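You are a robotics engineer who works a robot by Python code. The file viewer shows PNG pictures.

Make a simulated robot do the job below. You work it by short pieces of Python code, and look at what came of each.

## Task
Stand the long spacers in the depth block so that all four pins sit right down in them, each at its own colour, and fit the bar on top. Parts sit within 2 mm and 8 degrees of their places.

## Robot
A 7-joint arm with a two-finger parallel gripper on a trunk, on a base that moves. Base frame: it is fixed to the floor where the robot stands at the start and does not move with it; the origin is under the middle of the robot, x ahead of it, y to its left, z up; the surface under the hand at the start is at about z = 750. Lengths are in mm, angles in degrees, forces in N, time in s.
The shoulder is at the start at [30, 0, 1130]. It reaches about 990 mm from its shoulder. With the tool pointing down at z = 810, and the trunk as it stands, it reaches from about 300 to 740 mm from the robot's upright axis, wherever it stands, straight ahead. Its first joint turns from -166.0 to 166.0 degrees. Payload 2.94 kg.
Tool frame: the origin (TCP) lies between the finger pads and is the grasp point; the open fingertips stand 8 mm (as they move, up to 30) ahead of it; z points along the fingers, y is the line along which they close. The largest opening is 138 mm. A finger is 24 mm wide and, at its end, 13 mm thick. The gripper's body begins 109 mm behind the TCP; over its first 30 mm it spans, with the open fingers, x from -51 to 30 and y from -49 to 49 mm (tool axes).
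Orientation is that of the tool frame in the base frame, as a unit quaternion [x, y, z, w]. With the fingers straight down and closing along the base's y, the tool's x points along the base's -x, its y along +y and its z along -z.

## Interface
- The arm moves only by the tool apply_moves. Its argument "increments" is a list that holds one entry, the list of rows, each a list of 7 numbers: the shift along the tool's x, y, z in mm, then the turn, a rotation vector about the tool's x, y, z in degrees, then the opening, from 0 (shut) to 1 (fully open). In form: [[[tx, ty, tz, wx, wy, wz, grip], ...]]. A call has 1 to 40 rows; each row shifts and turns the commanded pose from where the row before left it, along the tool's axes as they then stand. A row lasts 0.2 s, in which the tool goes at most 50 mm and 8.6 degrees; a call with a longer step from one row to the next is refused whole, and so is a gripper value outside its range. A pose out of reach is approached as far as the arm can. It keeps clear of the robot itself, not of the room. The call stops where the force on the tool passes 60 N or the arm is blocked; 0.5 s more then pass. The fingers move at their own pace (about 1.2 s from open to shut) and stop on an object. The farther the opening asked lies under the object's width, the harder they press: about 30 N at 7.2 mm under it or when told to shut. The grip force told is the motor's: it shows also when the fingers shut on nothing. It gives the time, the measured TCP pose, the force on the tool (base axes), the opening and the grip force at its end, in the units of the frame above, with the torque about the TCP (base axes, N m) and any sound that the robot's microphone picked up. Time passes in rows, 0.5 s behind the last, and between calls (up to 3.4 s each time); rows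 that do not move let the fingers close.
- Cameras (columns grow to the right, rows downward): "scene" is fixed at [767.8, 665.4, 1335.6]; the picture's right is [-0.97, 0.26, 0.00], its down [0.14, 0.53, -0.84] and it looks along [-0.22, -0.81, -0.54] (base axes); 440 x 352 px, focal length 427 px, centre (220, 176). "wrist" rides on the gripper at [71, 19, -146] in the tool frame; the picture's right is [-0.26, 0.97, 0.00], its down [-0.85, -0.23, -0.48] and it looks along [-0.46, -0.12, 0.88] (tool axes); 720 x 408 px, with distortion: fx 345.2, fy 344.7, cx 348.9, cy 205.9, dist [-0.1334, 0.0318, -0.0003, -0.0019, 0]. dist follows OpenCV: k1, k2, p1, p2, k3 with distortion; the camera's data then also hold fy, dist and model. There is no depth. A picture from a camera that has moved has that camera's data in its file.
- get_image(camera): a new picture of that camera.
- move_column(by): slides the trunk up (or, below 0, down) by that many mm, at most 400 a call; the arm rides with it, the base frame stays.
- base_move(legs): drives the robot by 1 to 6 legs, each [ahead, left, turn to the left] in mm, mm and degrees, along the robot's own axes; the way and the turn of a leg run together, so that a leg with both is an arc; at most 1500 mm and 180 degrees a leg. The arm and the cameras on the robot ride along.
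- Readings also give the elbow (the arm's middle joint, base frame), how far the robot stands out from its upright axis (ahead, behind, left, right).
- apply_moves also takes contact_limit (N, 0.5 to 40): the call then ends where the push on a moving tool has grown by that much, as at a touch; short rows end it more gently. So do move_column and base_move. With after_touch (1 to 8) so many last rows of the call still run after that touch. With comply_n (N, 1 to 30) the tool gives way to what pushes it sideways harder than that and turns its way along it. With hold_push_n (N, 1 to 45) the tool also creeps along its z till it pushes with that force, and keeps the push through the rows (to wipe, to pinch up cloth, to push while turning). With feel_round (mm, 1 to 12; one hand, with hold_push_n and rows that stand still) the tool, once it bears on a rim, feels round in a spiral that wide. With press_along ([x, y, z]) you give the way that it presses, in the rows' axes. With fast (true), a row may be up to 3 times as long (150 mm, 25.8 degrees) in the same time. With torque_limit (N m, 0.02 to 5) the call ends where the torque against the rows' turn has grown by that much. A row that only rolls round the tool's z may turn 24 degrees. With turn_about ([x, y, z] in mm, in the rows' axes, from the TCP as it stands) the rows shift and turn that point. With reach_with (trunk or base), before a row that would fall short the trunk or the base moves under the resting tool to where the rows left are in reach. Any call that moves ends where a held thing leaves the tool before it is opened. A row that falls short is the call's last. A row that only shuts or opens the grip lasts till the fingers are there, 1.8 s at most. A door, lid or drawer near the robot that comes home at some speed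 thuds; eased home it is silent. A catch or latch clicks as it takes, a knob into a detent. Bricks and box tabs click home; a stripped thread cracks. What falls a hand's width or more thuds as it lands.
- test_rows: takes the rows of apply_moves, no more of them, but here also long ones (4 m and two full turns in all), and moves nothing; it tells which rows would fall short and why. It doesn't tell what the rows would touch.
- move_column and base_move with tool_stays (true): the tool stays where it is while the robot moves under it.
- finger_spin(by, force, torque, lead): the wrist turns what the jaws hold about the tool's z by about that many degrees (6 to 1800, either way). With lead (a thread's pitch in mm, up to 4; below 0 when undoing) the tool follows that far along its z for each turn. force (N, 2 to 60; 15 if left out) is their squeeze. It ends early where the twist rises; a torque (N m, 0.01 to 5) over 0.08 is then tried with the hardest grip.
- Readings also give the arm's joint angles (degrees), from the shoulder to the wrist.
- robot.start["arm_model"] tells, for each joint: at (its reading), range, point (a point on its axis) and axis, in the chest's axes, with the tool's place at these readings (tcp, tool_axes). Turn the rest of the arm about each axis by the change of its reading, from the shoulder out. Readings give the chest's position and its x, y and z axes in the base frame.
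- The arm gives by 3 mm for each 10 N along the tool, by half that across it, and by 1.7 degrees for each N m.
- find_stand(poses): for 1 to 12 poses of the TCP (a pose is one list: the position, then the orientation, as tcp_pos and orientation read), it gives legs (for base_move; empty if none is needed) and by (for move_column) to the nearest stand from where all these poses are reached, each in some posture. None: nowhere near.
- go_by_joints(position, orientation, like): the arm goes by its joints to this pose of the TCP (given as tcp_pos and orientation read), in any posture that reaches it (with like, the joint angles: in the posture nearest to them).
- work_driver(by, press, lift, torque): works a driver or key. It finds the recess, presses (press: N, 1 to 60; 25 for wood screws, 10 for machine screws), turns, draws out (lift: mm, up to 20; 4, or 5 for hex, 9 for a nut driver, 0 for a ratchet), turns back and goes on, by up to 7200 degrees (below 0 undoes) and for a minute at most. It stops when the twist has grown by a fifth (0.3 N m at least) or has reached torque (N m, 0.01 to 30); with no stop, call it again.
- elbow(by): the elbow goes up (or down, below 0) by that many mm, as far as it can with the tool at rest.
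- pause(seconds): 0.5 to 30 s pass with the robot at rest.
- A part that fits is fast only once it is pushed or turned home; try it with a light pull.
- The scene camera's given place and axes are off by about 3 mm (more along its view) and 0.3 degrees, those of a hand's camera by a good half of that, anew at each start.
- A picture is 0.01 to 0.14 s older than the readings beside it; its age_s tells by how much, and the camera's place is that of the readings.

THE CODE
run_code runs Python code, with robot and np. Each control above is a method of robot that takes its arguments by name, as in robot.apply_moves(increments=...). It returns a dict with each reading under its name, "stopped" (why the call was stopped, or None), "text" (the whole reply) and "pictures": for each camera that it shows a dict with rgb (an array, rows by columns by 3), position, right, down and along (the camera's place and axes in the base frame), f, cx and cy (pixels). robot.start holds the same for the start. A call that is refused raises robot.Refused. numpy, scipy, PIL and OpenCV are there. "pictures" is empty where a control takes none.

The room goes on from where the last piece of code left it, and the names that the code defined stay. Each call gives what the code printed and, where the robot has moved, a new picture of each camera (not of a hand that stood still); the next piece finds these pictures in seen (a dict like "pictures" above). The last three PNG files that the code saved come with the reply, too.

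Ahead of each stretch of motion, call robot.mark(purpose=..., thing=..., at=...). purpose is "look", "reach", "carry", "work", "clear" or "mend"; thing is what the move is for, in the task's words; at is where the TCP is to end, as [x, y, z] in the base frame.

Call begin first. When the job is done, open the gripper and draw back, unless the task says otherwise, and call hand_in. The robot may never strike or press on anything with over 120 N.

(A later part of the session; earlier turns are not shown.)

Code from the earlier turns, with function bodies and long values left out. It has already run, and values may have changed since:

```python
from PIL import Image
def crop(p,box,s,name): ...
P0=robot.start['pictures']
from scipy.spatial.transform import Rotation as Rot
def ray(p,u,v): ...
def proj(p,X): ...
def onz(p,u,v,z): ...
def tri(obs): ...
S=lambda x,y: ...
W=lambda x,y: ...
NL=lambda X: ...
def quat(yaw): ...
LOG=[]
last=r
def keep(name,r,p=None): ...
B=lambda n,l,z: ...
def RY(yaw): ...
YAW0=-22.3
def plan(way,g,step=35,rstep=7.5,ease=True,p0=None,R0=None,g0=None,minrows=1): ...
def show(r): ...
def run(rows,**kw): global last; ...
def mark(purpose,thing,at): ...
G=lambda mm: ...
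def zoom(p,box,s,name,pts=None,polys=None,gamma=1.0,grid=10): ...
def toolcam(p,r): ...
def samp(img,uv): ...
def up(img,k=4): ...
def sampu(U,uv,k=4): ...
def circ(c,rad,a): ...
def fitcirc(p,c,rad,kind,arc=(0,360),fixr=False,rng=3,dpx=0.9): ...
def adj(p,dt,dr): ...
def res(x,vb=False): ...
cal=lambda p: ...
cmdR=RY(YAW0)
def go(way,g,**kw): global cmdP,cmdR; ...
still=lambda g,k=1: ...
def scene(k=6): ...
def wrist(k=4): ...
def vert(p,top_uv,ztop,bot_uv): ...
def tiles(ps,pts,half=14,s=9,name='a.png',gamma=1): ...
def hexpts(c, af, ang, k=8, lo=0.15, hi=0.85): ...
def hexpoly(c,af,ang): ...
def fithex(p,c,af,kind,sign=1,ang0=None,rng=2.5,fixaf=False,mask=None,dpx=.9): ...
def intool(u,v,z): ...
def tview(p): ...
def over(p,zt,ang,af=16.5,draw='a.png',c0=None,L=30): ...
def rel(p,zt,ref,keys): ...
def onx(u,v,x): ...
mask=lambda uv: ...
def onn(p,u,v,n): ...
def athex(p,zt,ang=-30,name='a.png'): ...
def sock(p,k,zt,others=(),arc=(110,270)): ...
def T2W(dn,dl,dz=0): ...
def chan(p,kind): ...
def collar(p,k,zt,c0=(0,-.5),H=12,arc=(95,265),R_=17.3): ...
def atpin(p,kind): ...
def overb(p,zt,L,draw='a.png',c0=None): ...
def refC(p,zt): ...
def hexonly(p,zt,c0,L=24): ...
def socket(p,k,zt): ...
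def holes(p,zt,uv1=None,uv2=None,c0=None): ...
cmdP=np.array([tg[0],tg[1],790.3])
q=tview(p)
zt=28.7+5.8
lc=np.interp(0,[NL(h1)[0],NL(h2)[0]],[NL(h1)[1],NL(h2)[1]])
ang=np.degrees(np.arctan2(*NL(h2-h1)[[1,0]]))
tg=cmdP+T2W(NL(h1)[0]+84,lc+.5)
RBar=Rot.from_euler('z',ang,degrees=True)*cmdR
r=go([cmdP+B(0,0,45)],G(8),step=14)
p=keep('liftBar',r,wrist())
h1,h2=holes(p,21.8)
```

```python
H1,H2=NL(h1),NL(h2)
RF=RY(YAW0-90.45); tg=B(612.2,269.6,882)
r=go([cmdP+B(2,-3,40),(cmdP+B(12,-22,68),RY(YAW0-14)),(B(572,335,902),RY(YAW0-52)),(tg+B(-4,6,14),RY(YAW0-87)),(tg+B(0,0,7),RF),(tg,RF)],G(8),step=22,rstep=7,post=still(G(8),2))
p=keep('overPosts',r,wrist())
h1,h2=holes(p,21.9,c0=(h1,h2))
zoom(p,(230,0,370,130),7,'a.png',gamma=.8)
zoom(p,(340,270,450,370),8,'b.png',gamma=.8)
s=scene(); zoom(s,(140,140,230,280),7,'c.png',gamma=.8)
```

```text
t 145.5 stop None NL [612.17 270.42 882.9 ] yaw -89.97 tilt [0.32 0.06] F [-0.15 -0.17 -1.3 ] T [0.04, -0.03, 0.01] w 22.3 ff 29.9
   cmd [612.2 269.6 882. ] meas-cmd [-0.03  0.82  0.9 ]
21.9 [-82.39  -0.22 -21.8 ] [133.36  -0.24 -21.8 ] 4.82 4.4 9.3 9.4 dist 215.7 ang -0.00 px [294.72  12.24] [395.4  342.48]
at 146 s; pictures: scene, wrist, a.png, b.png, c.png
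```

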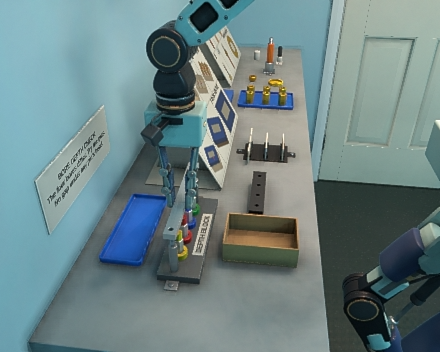

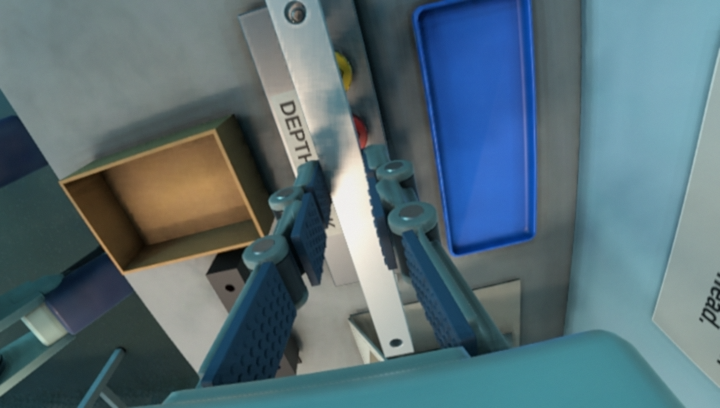

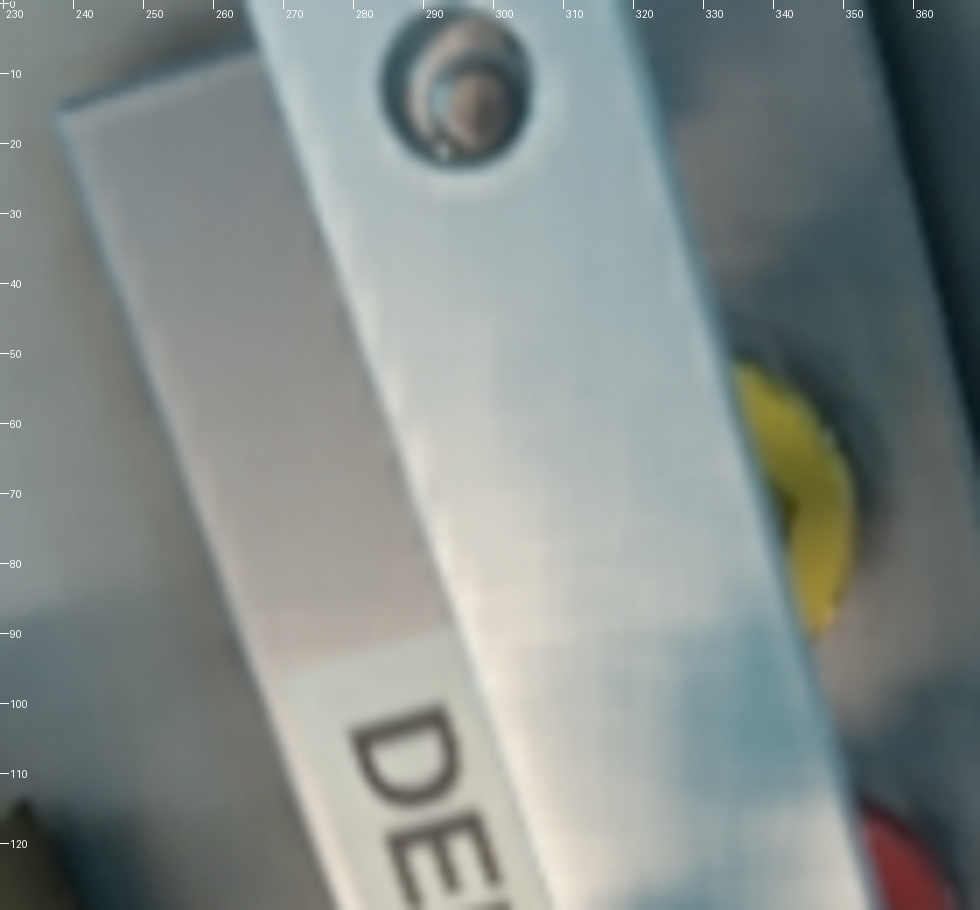

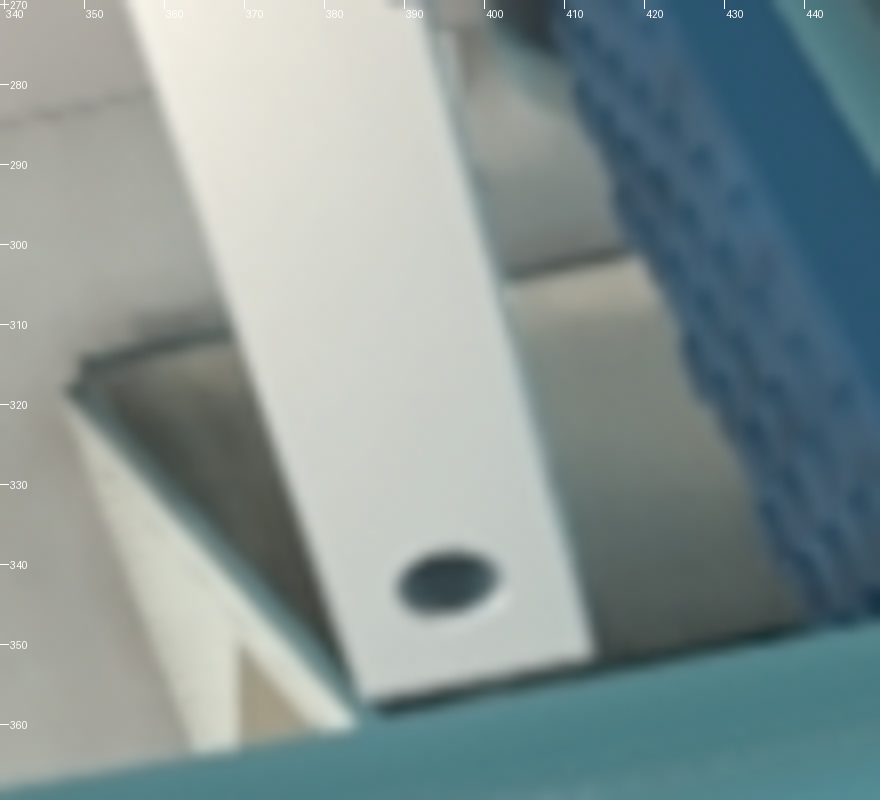

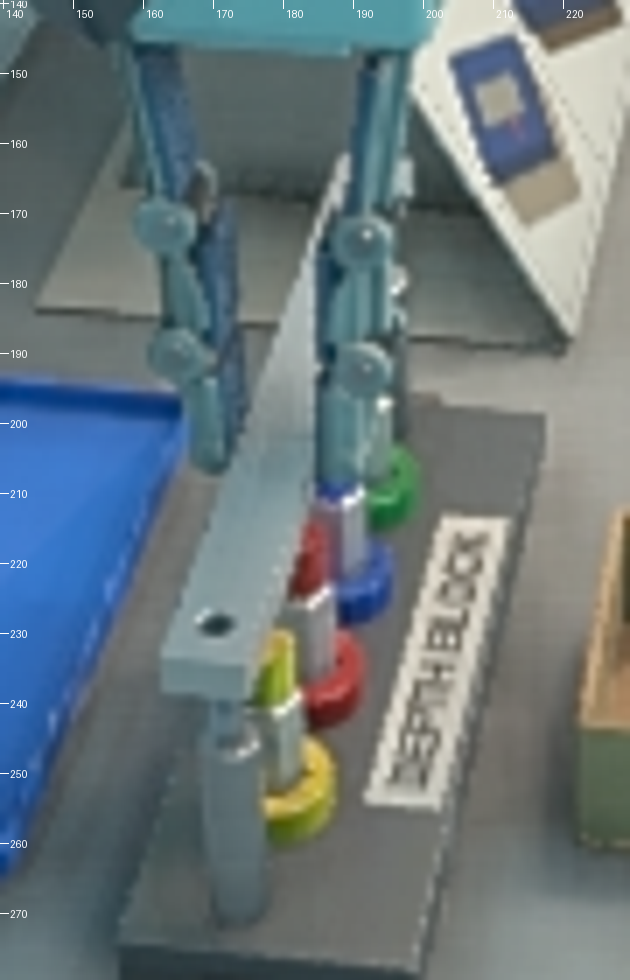

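```python
def fitedge(q,A,B_,kind,sign,rng=2.5,n=25):
    """edge between 3-D points A,B (same z); returns refined points"""
    U=up(chan(q,kind)); d=(B_-A)/np.linalg.norm(B_-A); nn=np.array([-d[1],d[0],0]); out=[]
    for t in np.linspace(0,1,n):
        X=A+(B_-A)*t; ss=np.arange(-rng,rng+.01,.05)
        g=sign*(sampu(U,proj(q,X+(ss[:,None]+.6)*nn))-sampu(U,proj(q,X+(ss[:,None]-.6)*nn)))
        out.append(X+ss[g.argmax()]*nn)
    return np.array([NL(x) for x in out])
def barcheck(p,r,stud_uv):
    q=tview(p); zs=r['tcp_pos'][2]-841.6; zb=r['tcp_pos'][2]-764
    print('stud by eye',NL(onz(q,*stud_uv,-zs)))
    c,rr,s_=fitcirc(q,onz(q,*stud_uv,-zs),2.4,'red',rng=.5); print('stud fit',NL(c),rr,s_,'offset',NL(c)[:2]-NL(h1)[:2])
    return q,zb,c
q,zb,c=barcheck(p,last,(297.7,14.3))
E1=fitedge(q,onz(q,240,22,-zb),onz(q,277,127,-zb),'lum',1); k1=np.polyfit(E1[:,0],E1[:,1],1); print('front edge',np.degrees(k1[0]),k1[1],np.std(E1[:,1]-np.polyval(k1,E1[:,0])),E1[[0,-1]])
E2=fitedge(q,onz(q,355,3,-zb),onz(q,385,135,-zb),'lum',-1); k2=np.polyfit(E2[:,0],E2[:,1],1); print('rear edge',np.degrees(k2[0]),k2[1],np.std(E2[:,1]-np.polyval(k2,E2[:,0])),E2[[0,-1]])
A_=np.linspace(0,6.29,40)
ln=lambda k,z:proj(q,np.array([B(x,np.polyval(k,x),-z) for x in np.linspace(-110,160,30)]))
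zoom(p,(225,0,425,300),4.5,'a.png',polys=[ln(k1,zb),ln(k2,zb),proj(q,circ(c,2.4,A_))],gamma=.8)
zoom(p,(275,0,315,30),25,'b.png',polys=[proj(q,circ(c,2.4,A_)),proj(q,circ(h1,4.7,A_)),proj(q,circ(h1-[0,0,10],4.7,A_))])
```

```text
stud by eye [-82.47  -1.59 -41.3 ]
stud fit [-82.09  -1.95 -41.3 ] 2.3121356332208034 5.772869110107422 offset [ 0.3  -1.73]
front edge -0.5229879024890068 -52.426926015044785 0.12702471547651129 [[ -94.51  -51.7  -118.9 ]
 [ -15.4   -52.16 -118.9 ]]
rear edge -0.5961509965994275 27.404218110205516 0.11895293157384822 [[ -83.78   28.1  -118.9 ]
 [  13.36   27.03 -118.9 ]]
at 146 s; pictures: a.png, b.png
```

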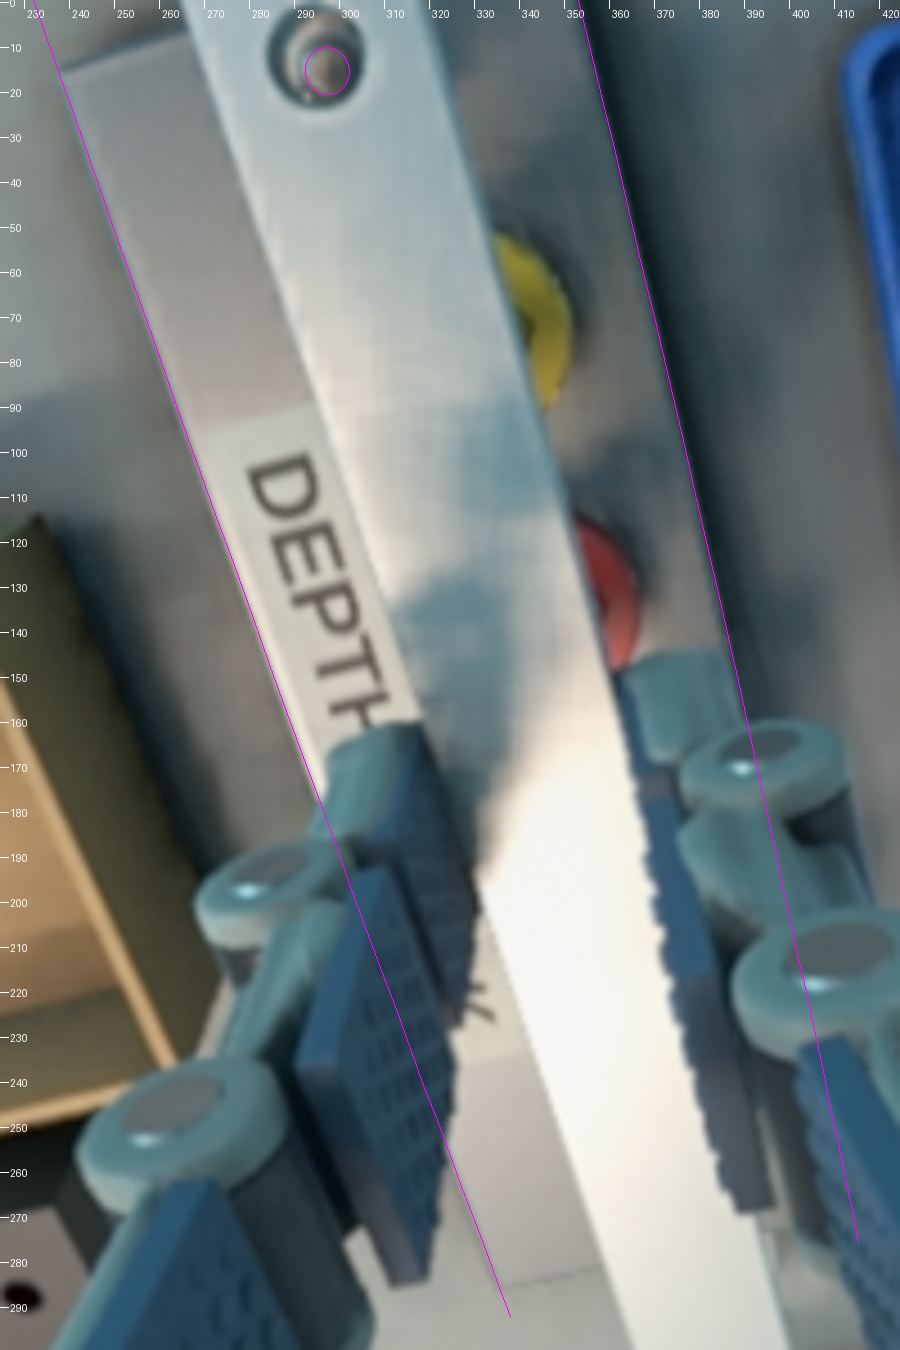

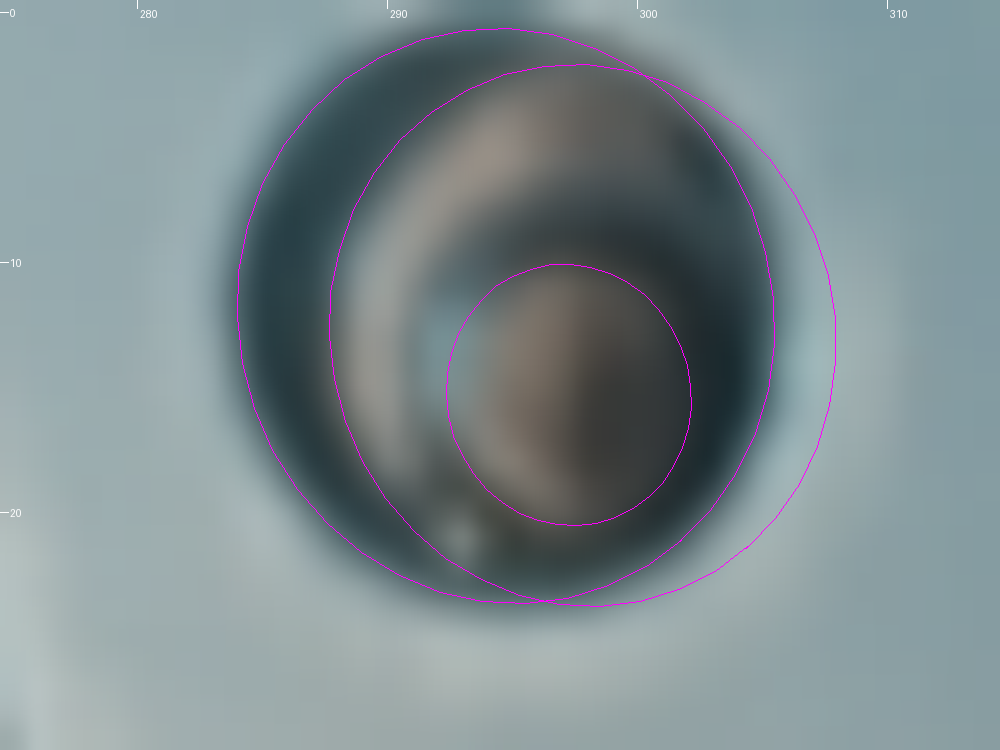

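```python
tg=cmdP+T2W(0.2,-2.3,-6.5); RF=Rot.from_euler('z',-0.55,degrees=True)*cmdR
r=go([(tg,RF)],G(8),step=3,post=still(G(8),1))
p=keep('nearPosts',r,wrist())
h1,h2=holes(p,21.9,c0=(h1,h2))
q,zb,c=barcheck(p,last,proj(tview(p),h1-[0,0,13]))
E1=fitedge(q,B(-90,-50,-zb),B(-15,-50,-zb),'lum',1); k1=np.polyfit(E1[:,0],E1[:,1],1); print('front edge',np.degrees(k1[0]),k1[1],np.std(E1[:,1]-np.polyval(k1,E1[:,0])))
E2=fitedge(q,B(-80,29.7,-zb),B(10,29.7,-zb),'lum',-1); k2=np.polyfit(E2[:,0],E2[:,1],1); print('rear edge',np.degrees(k2[0]),k2[1],np.std(E2[:,1]-np.polyval(k2,E2[:,0])))
zoom(p,(275,0,315,30),25,'b.png',polys=[proj(q,circ(c,2.4,A_)),proj(q,circ(h1,4.7,A_)),proj(q,circ(h1-[0,0,10],4.7,A_)),proj(q,circ(h1-[0,0,16],4,A_))])
```

```text
t 146.6 stop None NL [608.42 271.15 875.8 ] yaw -90.38 tilt [-0.25  0.03] F [ 0.5   0.64 -0.7 ] T [-0.02, -0.05, 0.03] w 22.3 ff 29.9
   cmd [609.9  269.42 875.5 ] meas-cmd [-1.48  1.73  0.3 ]
21.9 [-82.32  -0.22 -21.8 ] [133.34  -0.25 -21.8 ] 4.86 4.38 9.0 9.4 dist 215.7 ang -0.01 px [294.78  12.38] [395.38 342.47]
stud by eye [-82.29  -0.14 -34.2 ]
stud fit [-80.23  -1.8  -34.2 ] 1.427024166402214 7.050802230834961 offset [ 2.09 -1.59]
front edge -2.486867253743611e-14 -47.50000000000002 8.158565432499543e-15
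rear edge -0.1363345727900846 32.06671794871794 0.09622729502429245
at 147 s; pictures: scene, wrist, b.png
```

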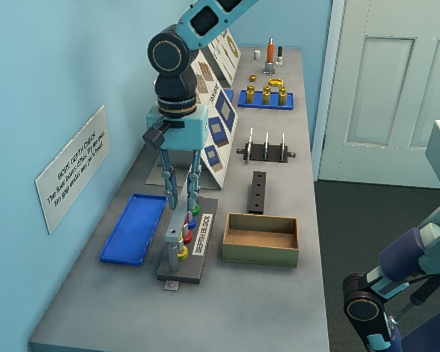

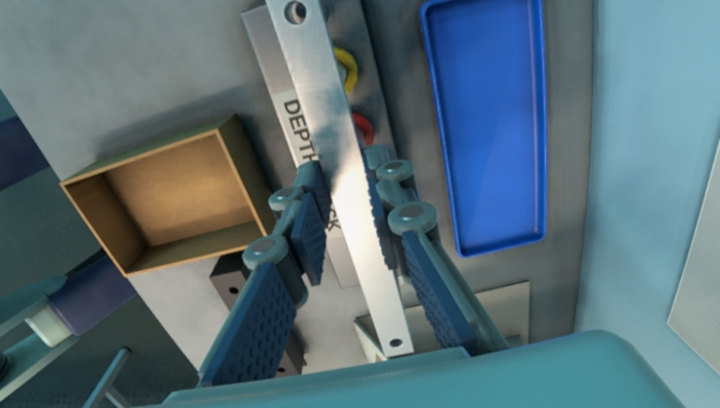

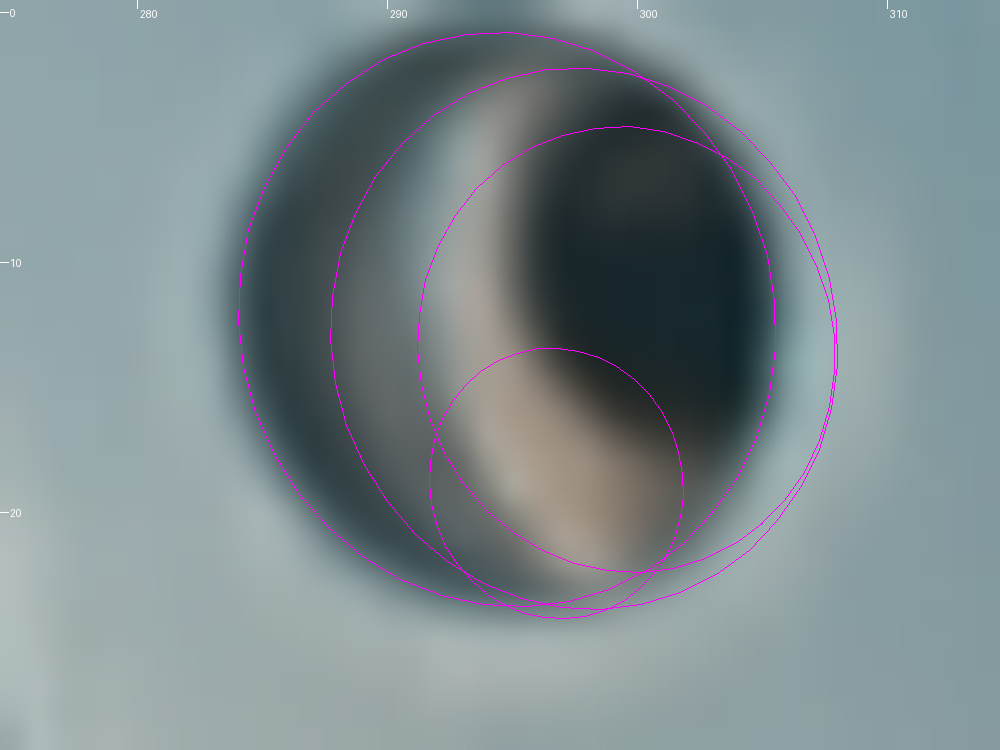

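```python
def blockpose(p,r,g=0):
    q=tview(p); zb=r['tcp_pos'][2]-764
    E1=fitedge(q,B(-90,-50+g,-zb),B(-20,-50+g,-zb),'lum',1,rng=3.5); k1=np.polyfit(E1[:,0],E1[:,1],1)
    E2=fitedge(q,B(-80,29.7+g,-zb),B(10,29.7+g,-zb),'lum',-1,rng=3.5); k2=np.polyfit(E2[:,0],E2[:,1],1)
    E3=fitedge(q,B(-99.5,-47+g,-zb),B(-99.5,-33+g,-zb),'lum',-1,rng=3.5,n=10)
    print('ang %.2f %.2f'%(np.degrees(k1[0]),np.degrees(k2[0])),'front/rear at near hole %.2f %.2f'%(np.polyval(k1,-82),np.polyval(k2,-82)),'end %.2f +-%.2f'%(E3[:,0].mean(),E3[:,0].std()))
V={a[0]:a for a in LOG}
blockpose(V['overPosts'][1],V['overPosts'][2],-1.5); blockpose(p,last,2)
zs=last['tcp_pos'][2]-841.6
c,rr,s_=fitcirc(q,onz(q,303.6,10.8,-zs-3),4,'-lum',arc=(190,340),fixr=True,rng=1); print(NL(c),s_,NL(onz(q,303.6,10.8,-zs-3)))
q0=tview(V['overPosts'][1]); c0_,rr,s_=fitcirc(q0,onz(q0,298.8,15,-44.3),4,'-lum',arc=(170,340),fixr=True,rng=1); print(NL(c0_),s_)
zoom(p,(275,0,315,30),25,'b.png',polys=[proj(q,circ(c,4,A_))],gamma=.7)
```

```text
ang -0.57 -0.72 front/rear at near hole -51.66 28.30 end -98.53 +-0.08
ang -0.03 -0.22 front/rear at near hole -47.17 32.44 end -99.24 +-0.09
[-83.54   2.17 -37.2 ] 8.554850578308105 [-82.91   2.09 -37.2 ]
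[-82.23  -1.59 -44.3 ] 6.11267614364624
at 147 s; pictures: b.png
```

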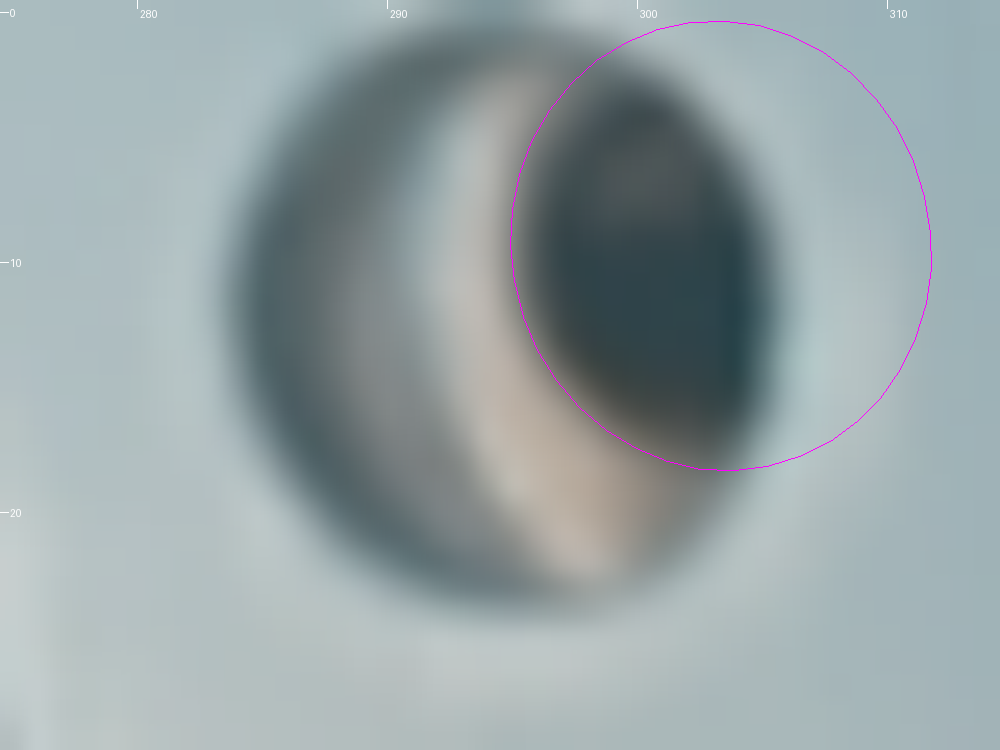

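```python
tg=cmdP+T2W(-0.8,1.9,-0.3); RF=Rot.from_euler('z',-0.08,degrees=True)*cmdR
r=go([(tg,RF)],G(8),step=1,ease=False,contact_limit=4)
p=keep('nearPosts2',r,wrist())
h1,h2=holes(p,21.9,c0=(h1,h2)); q=tview(p)
blockpose(p,last,0)
zoom(p,(275,0,315,30),25,'b.png',polys=[proj(q,circ(h1-[0,0,15],4,A_))],gamma=.7)
```

```text
t 147.4 stop None NL [611.3  272.01 874.8 ] yaw -90.70 tilt [-0.35  0.1 ] F [-0.46 -0.19 -1.5 ] T [-0.02, 0.05, 0.0] w 22.3 ff 29.9
   cmd [611.81 270.18 875.2 ] meas-cmd [-0.51  1.82 -0.4 ]
21.9 [-82.41  -0.2  -21.8 ] [133.38  -0.27 -21.8 ] 4.8 4.38 9.5 9.6 dist 215.8 ang -0.02 px [294.75  12.17] [395.36 342.5 ]
ang 0.40 0.24 front/rear at near hole -49.57 30.09 end -96.93 +-0.08
at 147 s; pictures: scene, wrist, b.png
```

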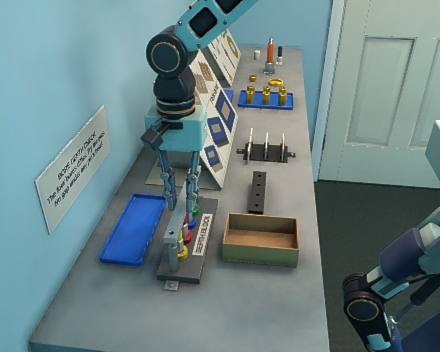

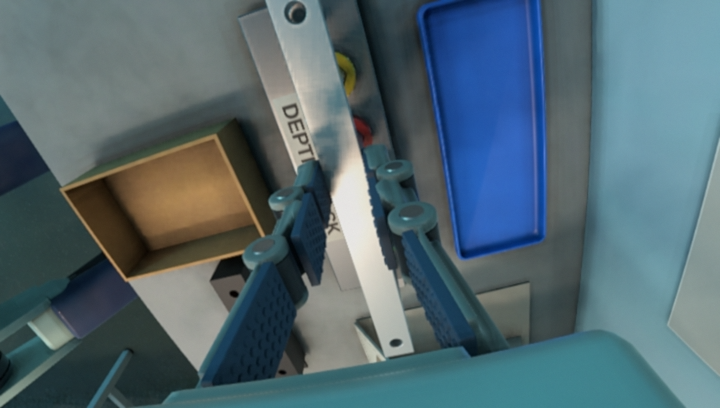

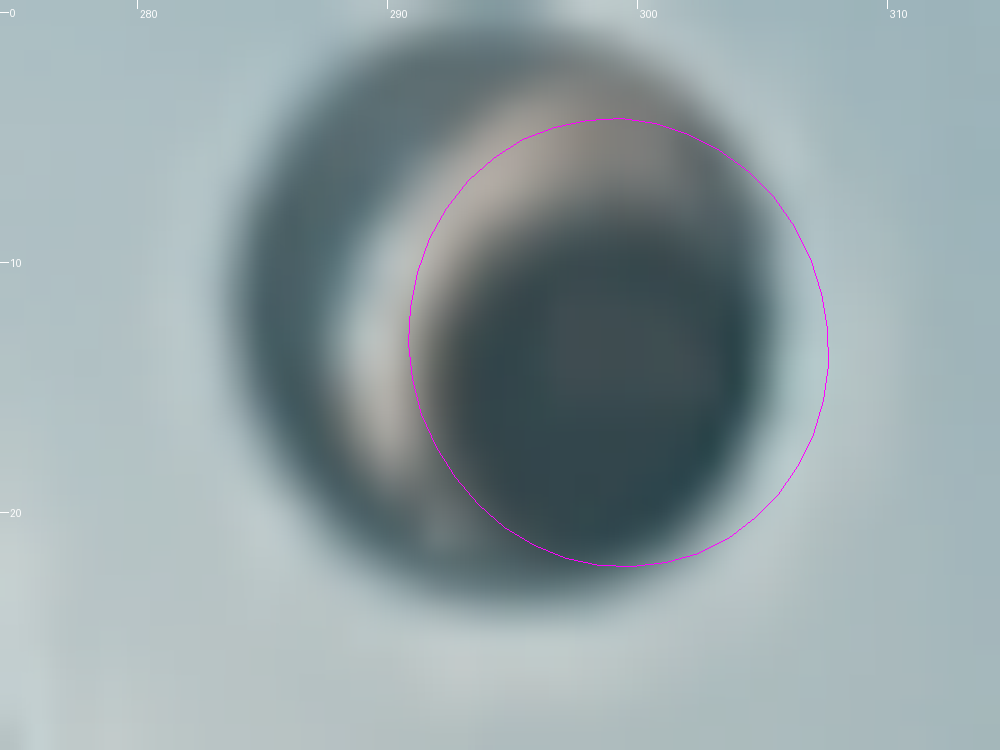

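```python
h=cmdP+T2W(0.7,0.3); RF=Rot.from_euler('z',0.2,degrees=True)*cmdR
r=go([(h+B(0,0,-1),RF),(h+B(0,0,-25),RF)],G(8),step=1.5,ease=False,contact_limit=10)
if r['stopped']: cmdP=np.array([h[0],h[1],r['tcp_pos'][2]])
print('bar underside z',r['tcp_pos'][2]-31.9)
p=keep('barDown',r,wrist())
blockpose(p,last,0)
W_=Image.new('RGB',(1400,700));W_.paste(zoom(p,(260,0,330,50),9,None,gamma=.8),(0,0));W_.paste(zoom(p,(360,315,430,375),9,None,gamma=.8),(700,0));W_.save('a.png')
s=scene(); zoom(s,(140,150,230,280),8,'c.png',gamma=.8)
```

```text
t 151.3 stop stopped in row 17: the force on the tool changed by as much as was asked; the commanded pose now lies on the row's line, as far along as the tool got NL [609.87 270.23 857.5 ] yaw -90.70 tilt [ 0.03 -0.16] F [0.09 0.58 1.2 ] T [-0.24, 0.07, -0.07] w 22.3 ff 30.3
clock: 151.3
tcp_pos: [666.8, 18.6, 857.5]
orientation: [0.834, 0.552, -0.001, 0.001]
wrist_force: [0.3, 0.5, 1.2]
wrist_torque: [-0.24, 0.07, -0.07]
width: 22.3
finger_force: 30.3
joint angles: [-20.4, 47.1, -19.0, 90.5, 19.3, 45.7, 83.9]
elbow: [425.5, 141.1, 1353.5]
joints allow a turn about the tool's z of: [110.0, -310.0]
trunk travel left (down, up): [-350.0, 104.0]
robot x, y, heading: [113.8, 178.7, -22.7]
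stands out: [622.0, 283.0, 283.0, 283.0]
chest position: [112.8, 177.0, 1130.2]
chest axes: [[0.9236, -0.3835, 0.0], [0.3835, 0.9236, 0.0], [0.0, 0.0, 1.0]]
stopped in row 17: the force on the tool changed by as much as was asked; the commanded pose now lies on the row's line, as far along as the tool got
   cmd [609.87 270.23 857.5 ] meas-cmd [0. 0. 0.]
bar underside z 825.6
ang 0.38 0.27 front/rear at near hole -50.23 29.52 end -98.68 +-0.12
at 151 s; pictures: scene, wrist, a.png, c.png
```

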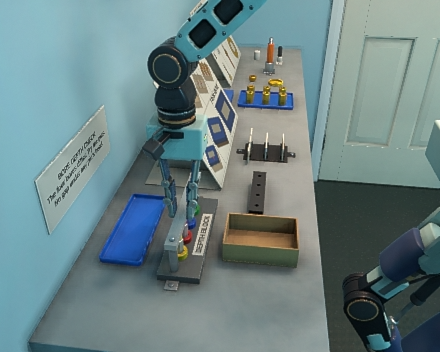

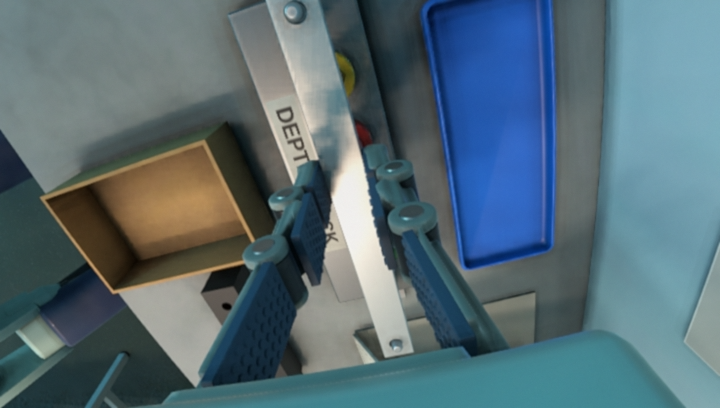

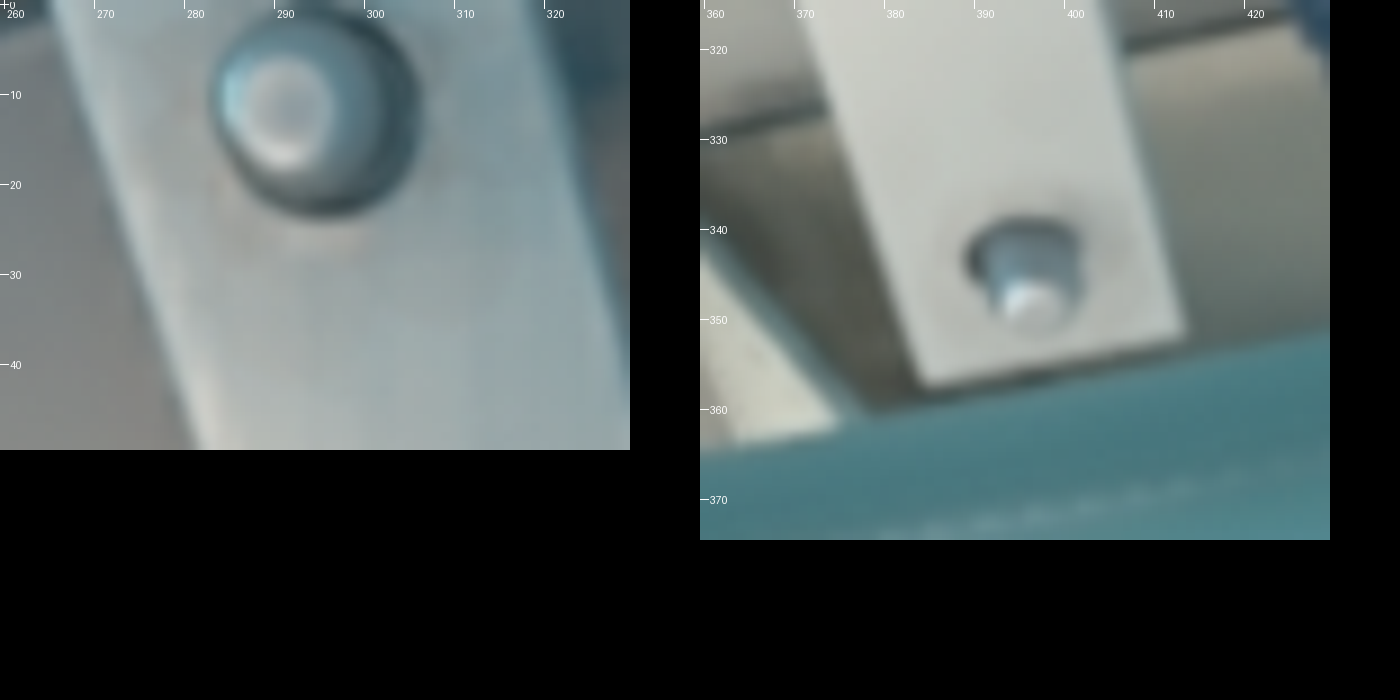

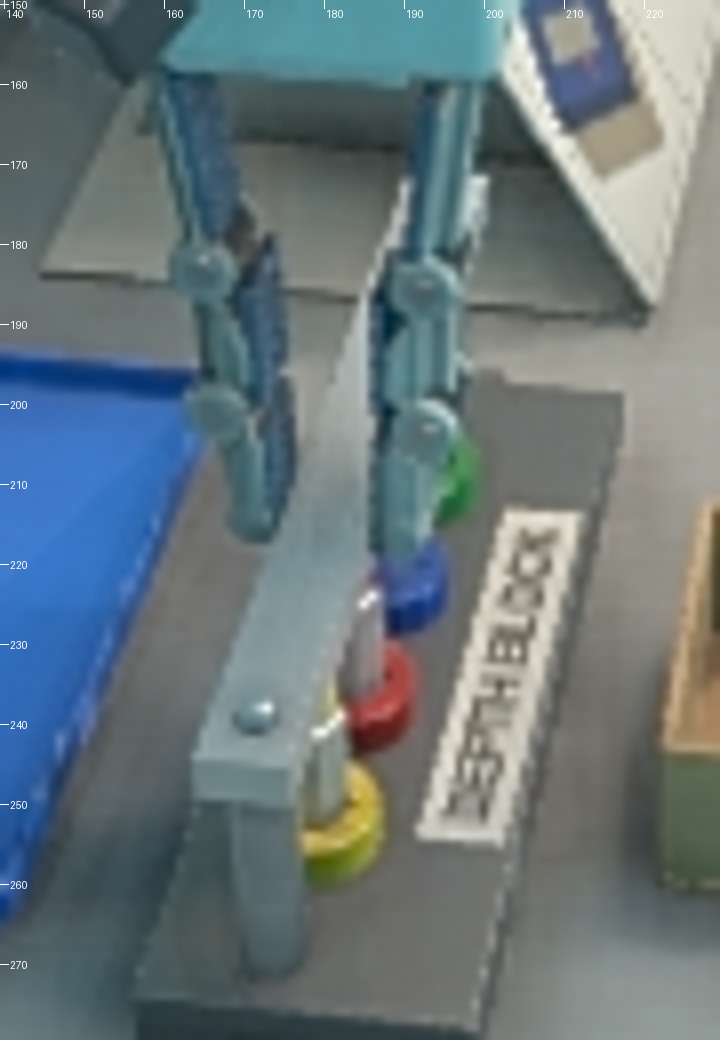

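```python
mark('clear','bar',cmdP+B(0,0,35))
r=go([cmdP+B(0,0,35)],G(36),step=14,pre=still(G(36)))
p=keep('relBar',r,wrist())
W_=Image.new('RGB',(1400,700));W_.paste(zoom(p,(265,0,335,50),9,None,gamma=.8),(0,0));W_.paste(zoom(p,(355,280,425,350),9,None,gamma=.8),(700,0));W_.save('a.png')
s=scene(); zoom(s,(140,150,230,280),8,'c.png',gamma=.8)
```

```text
t 153.0 stop None NL [609.98 270.49 892.2 ] yaw -90.70 tilt [ 0.03 -0.16] F [0.1 0.8 0.1] T [0.02, 0.0, -0.02] w 36.4 ff 0.0
   cmd [612.1  269.48 892.5 ] meas-cmd [-2.12  1.01 -0.3 ]
at 153 s; pictures: scene, wrist, a.png, c.png
```

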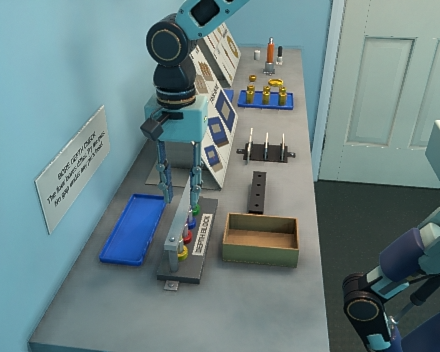

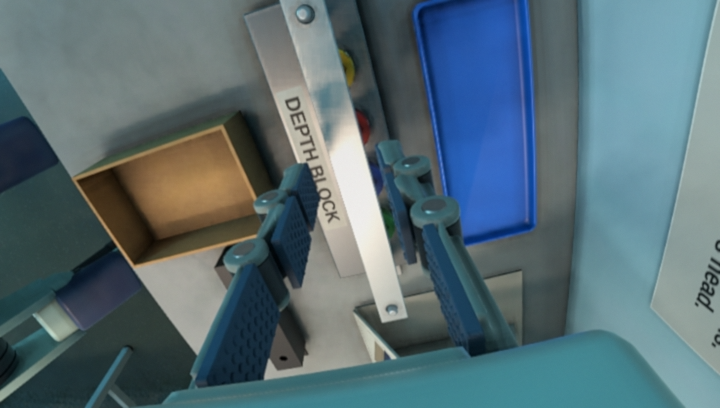

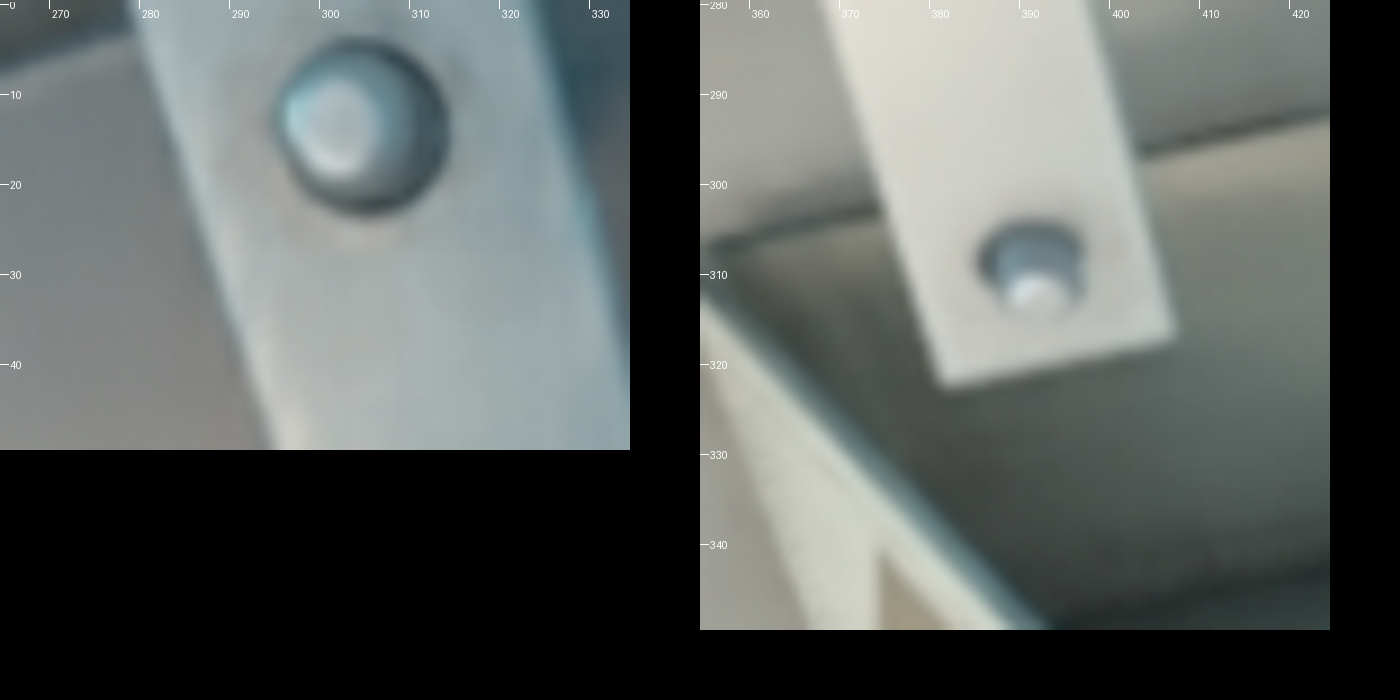

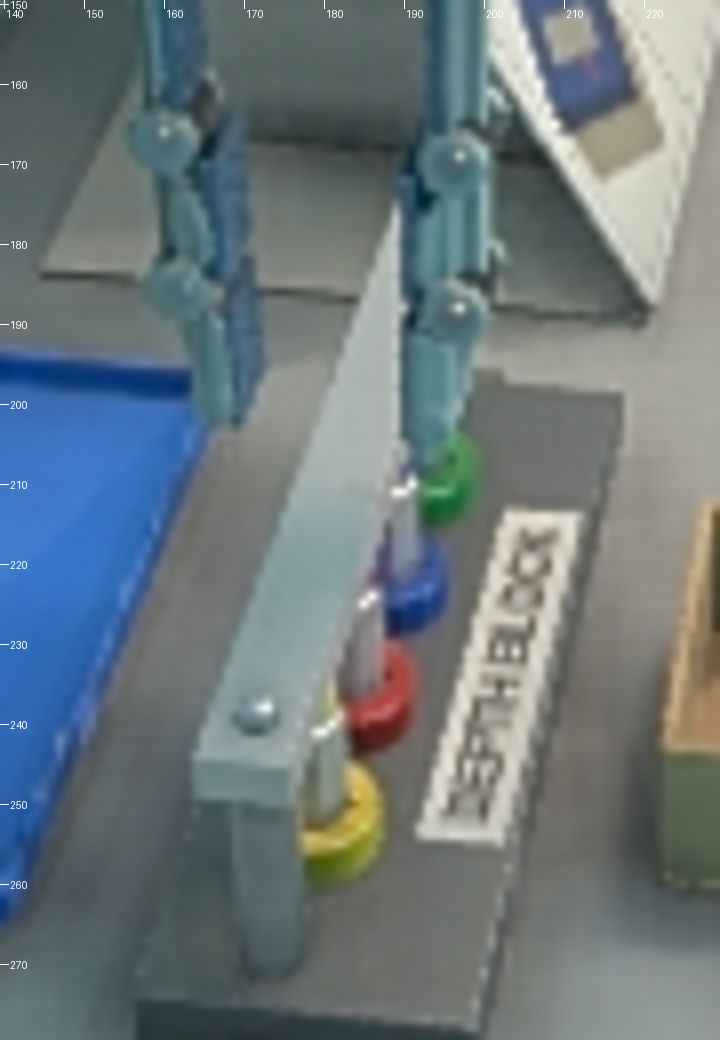

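```python
tg=B(470,238,900)
mark('clear','depth block',tg)
r=go([(cmdP+B(-20,-4,16),RY(YAW0-80)),(tg,RY(YAW0))],1.0,step=25)
p=keep('final',r,wrist(8)); q=cal(p)
zoom(p,(200,210,520,360),4.5,'a.png',gamma=.8)
s=scene(8); zoom(s,(140,150,230,280),8,'c.png',gamma=.8)
```

```text
t 156.3 stop None NL [469.15 237.27 898.8 ] yaw 0.40 tilt [ 0.02 -0.11] F [ 0.2   0.84 -0.6 ] T [-0.02, 0.01, -0.01] w 138.0 ff 0.0
   cmd [470. 238. 900.] meas-cmd [-0.85 -0.73 -1.2 ]
at 156 s; pictures: scene, wrist, a.png, c.png
```

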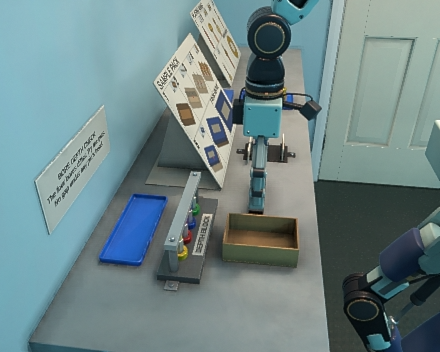

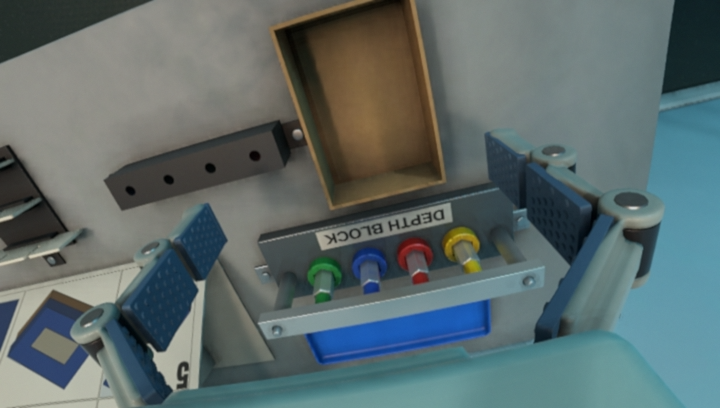

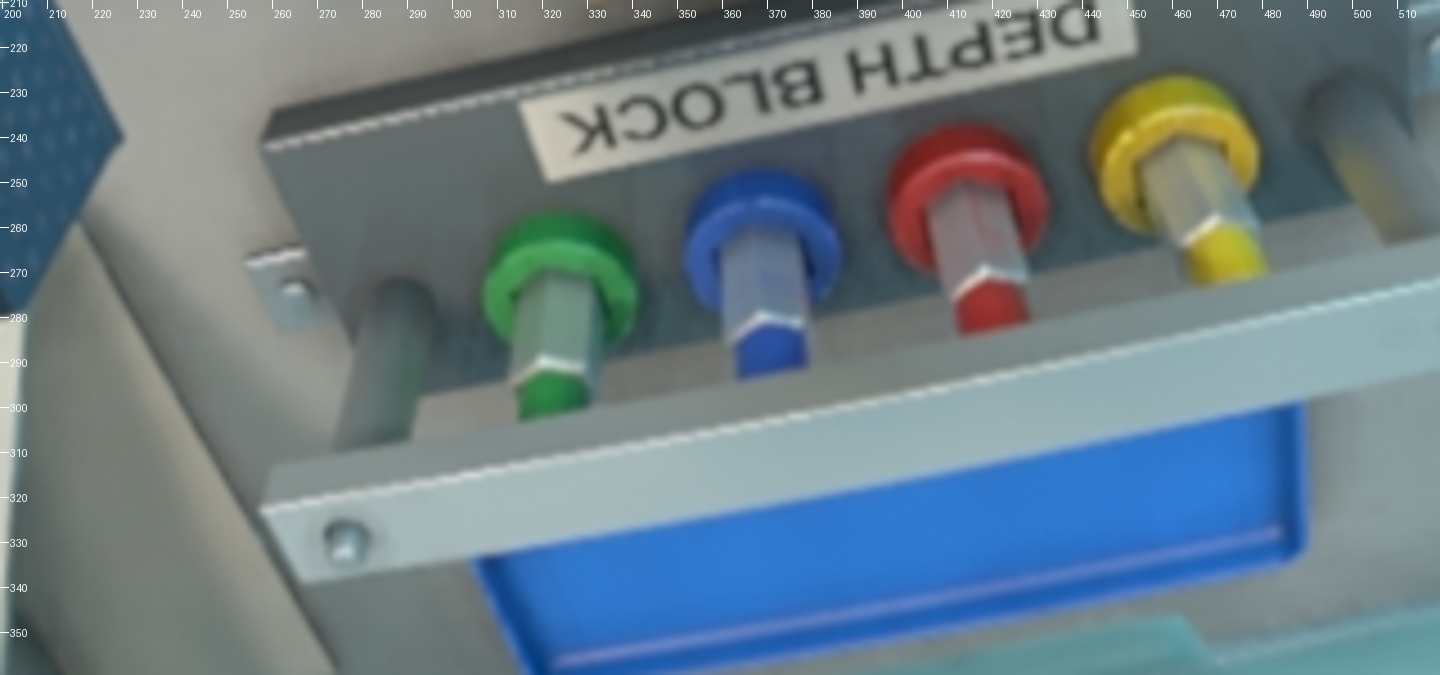

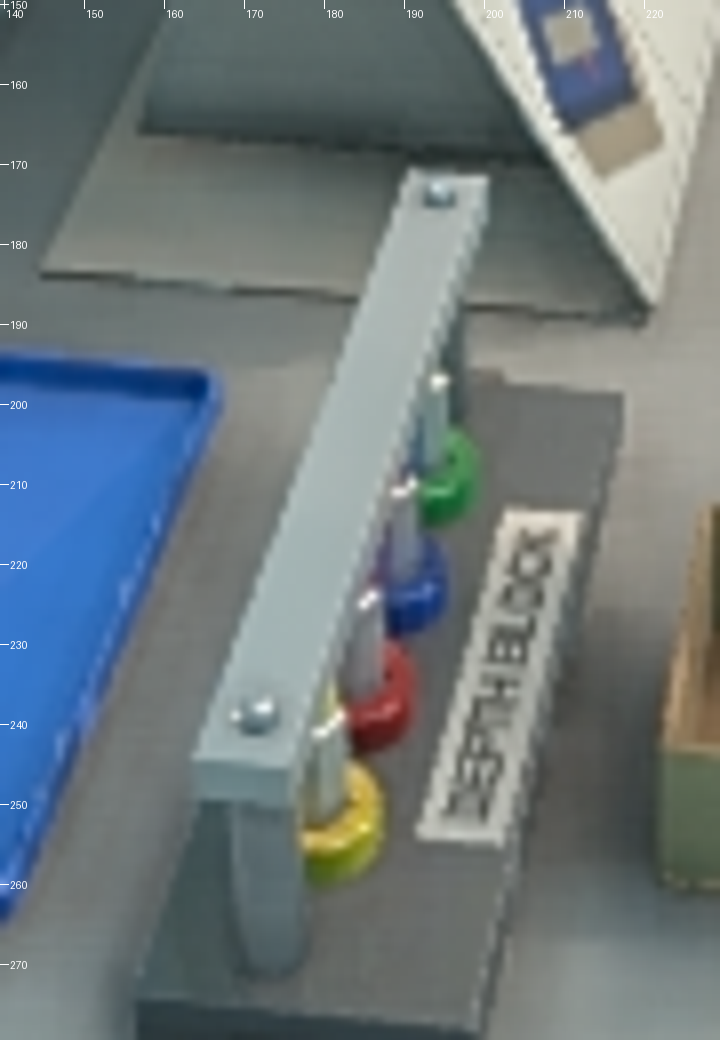

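```python
V={a[0]:a for a in LOG}
# thickness of the bar and stud stand-out from the last front view
p=V['final'][1]; q=cal(p)
W_=Image.new('RGB',(1400,1000))
W_.paste(zoom(p,(250,295,305,345),12,None,gamma=.9),(0,0));W_.paste(zoom(p,(500,250,555,300),12,None,gamma=.9),(700,0))
s0=P0['scene']
W_.paste(zoom(s0,(160,228,190,258),12,None,gamma=.8),(0,620));W_.paste(zoom(s,(160,228,190,258),12,None,gamma=.8),(370,620))
W_.paste(zoom(s0,(182,165,208,195),12,None,gamma=.8),(740,620));W_.paste(zoom(s,(182,165,208,195),12,None,gamma=.8),(1060,620));W_.save('a.png')
print('thickness',vert(q,(257.3,323),835,(260.3,313)))
def line_z(q,X,uv):
    zs=np.arange(800,860,.1); e=np.linalg.norm(proj(q,np.stack([np.full_like(zs,X[0]),np.full_like(zs,X[1]),zs],1))-uv,axis=1); return zs[e.argmin()],e.min()
qr=cal(V['relBar'][1]); T=onz(qr,392.3,312.4,841.6); print('far stud',NL(T),line_z(qr,T,(391.6,308.4)))
qr=cal(V['barDown'][1]); T=onz(qr,396.7,348.2,841.6); print('far stud',NL(T),line_z(qr,T,(395.8,342.8)))
for nm in ('inRedSp','inRed','relRedPin'):
    qq=cal(V[nm][1])
    for X in (B(610.4,136.6,841.6),B(611.3,352.6,841.6)):
        ct,rt,st=fitcirc(qq,X,2.7,'lum',rng=2,fixr=True); cs_,rs,ss=fitcirc(qq,X-[0,0,18],7.8,'lum',rng=2,fixr=True,arc=(100,260))
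        print(nm,NL(ct),NL(cs_),line_z(qq,ct,proj(qq,cs_)),round(st,1),round(ss,1))
```

```text
thickness (array([600.45, 121.71, 835.  ]), np.float64(823.0000000000132), np.float64(0.07060453049637422))
far stud [609.   137.42 841.6 ] (np.float64(837.2000000000085), np.float64(0.13563145017938014))
far stud [609.29 136.05 841.6 ] (np.float64(836.8000000000084), np.float64(0.16083734092571658))
inRedSp [610.   136.26 841.6 ] [610.21 136.65 823.6 ] (np.float64(823.3000000000053), np.float64(0.6296843228375358)) 6.3 6.0
inRedSp [611.1  353.09 841.6 ] [611.26 353.13 823.6 ] (np.float64(823.8000000000054), np.float64(0.16547558798255566)) 5.7 5.1
inRed [611.23 135.73 841.6 ] [611.42 135.87 823.6 ] (np.float64(823.5000000000053), np.float64(0.45398595283196636)) 6.1 6.3
inRed [611.89 351.79 841.6 ] [612.25 351.86 823.6 ] (np.float64(824.0000000000055), np.float64(0.464493689644903)) 5.4 4.2
relRedPin [610.47 137.64 841.6 ] [610.57 137.58 823.6 ] (np.float64(823.7000000000054), np.float64(0.09265451148874804)) 7.0 7.2
relRedPin [611.44 354.04 841.6 ] [611.57 354.09 823.6 ] (np.float64(823.9000000000054), np.float64(0.10272129865447963)) 6.7 6.5
at 156 s; pictures: a.png
```

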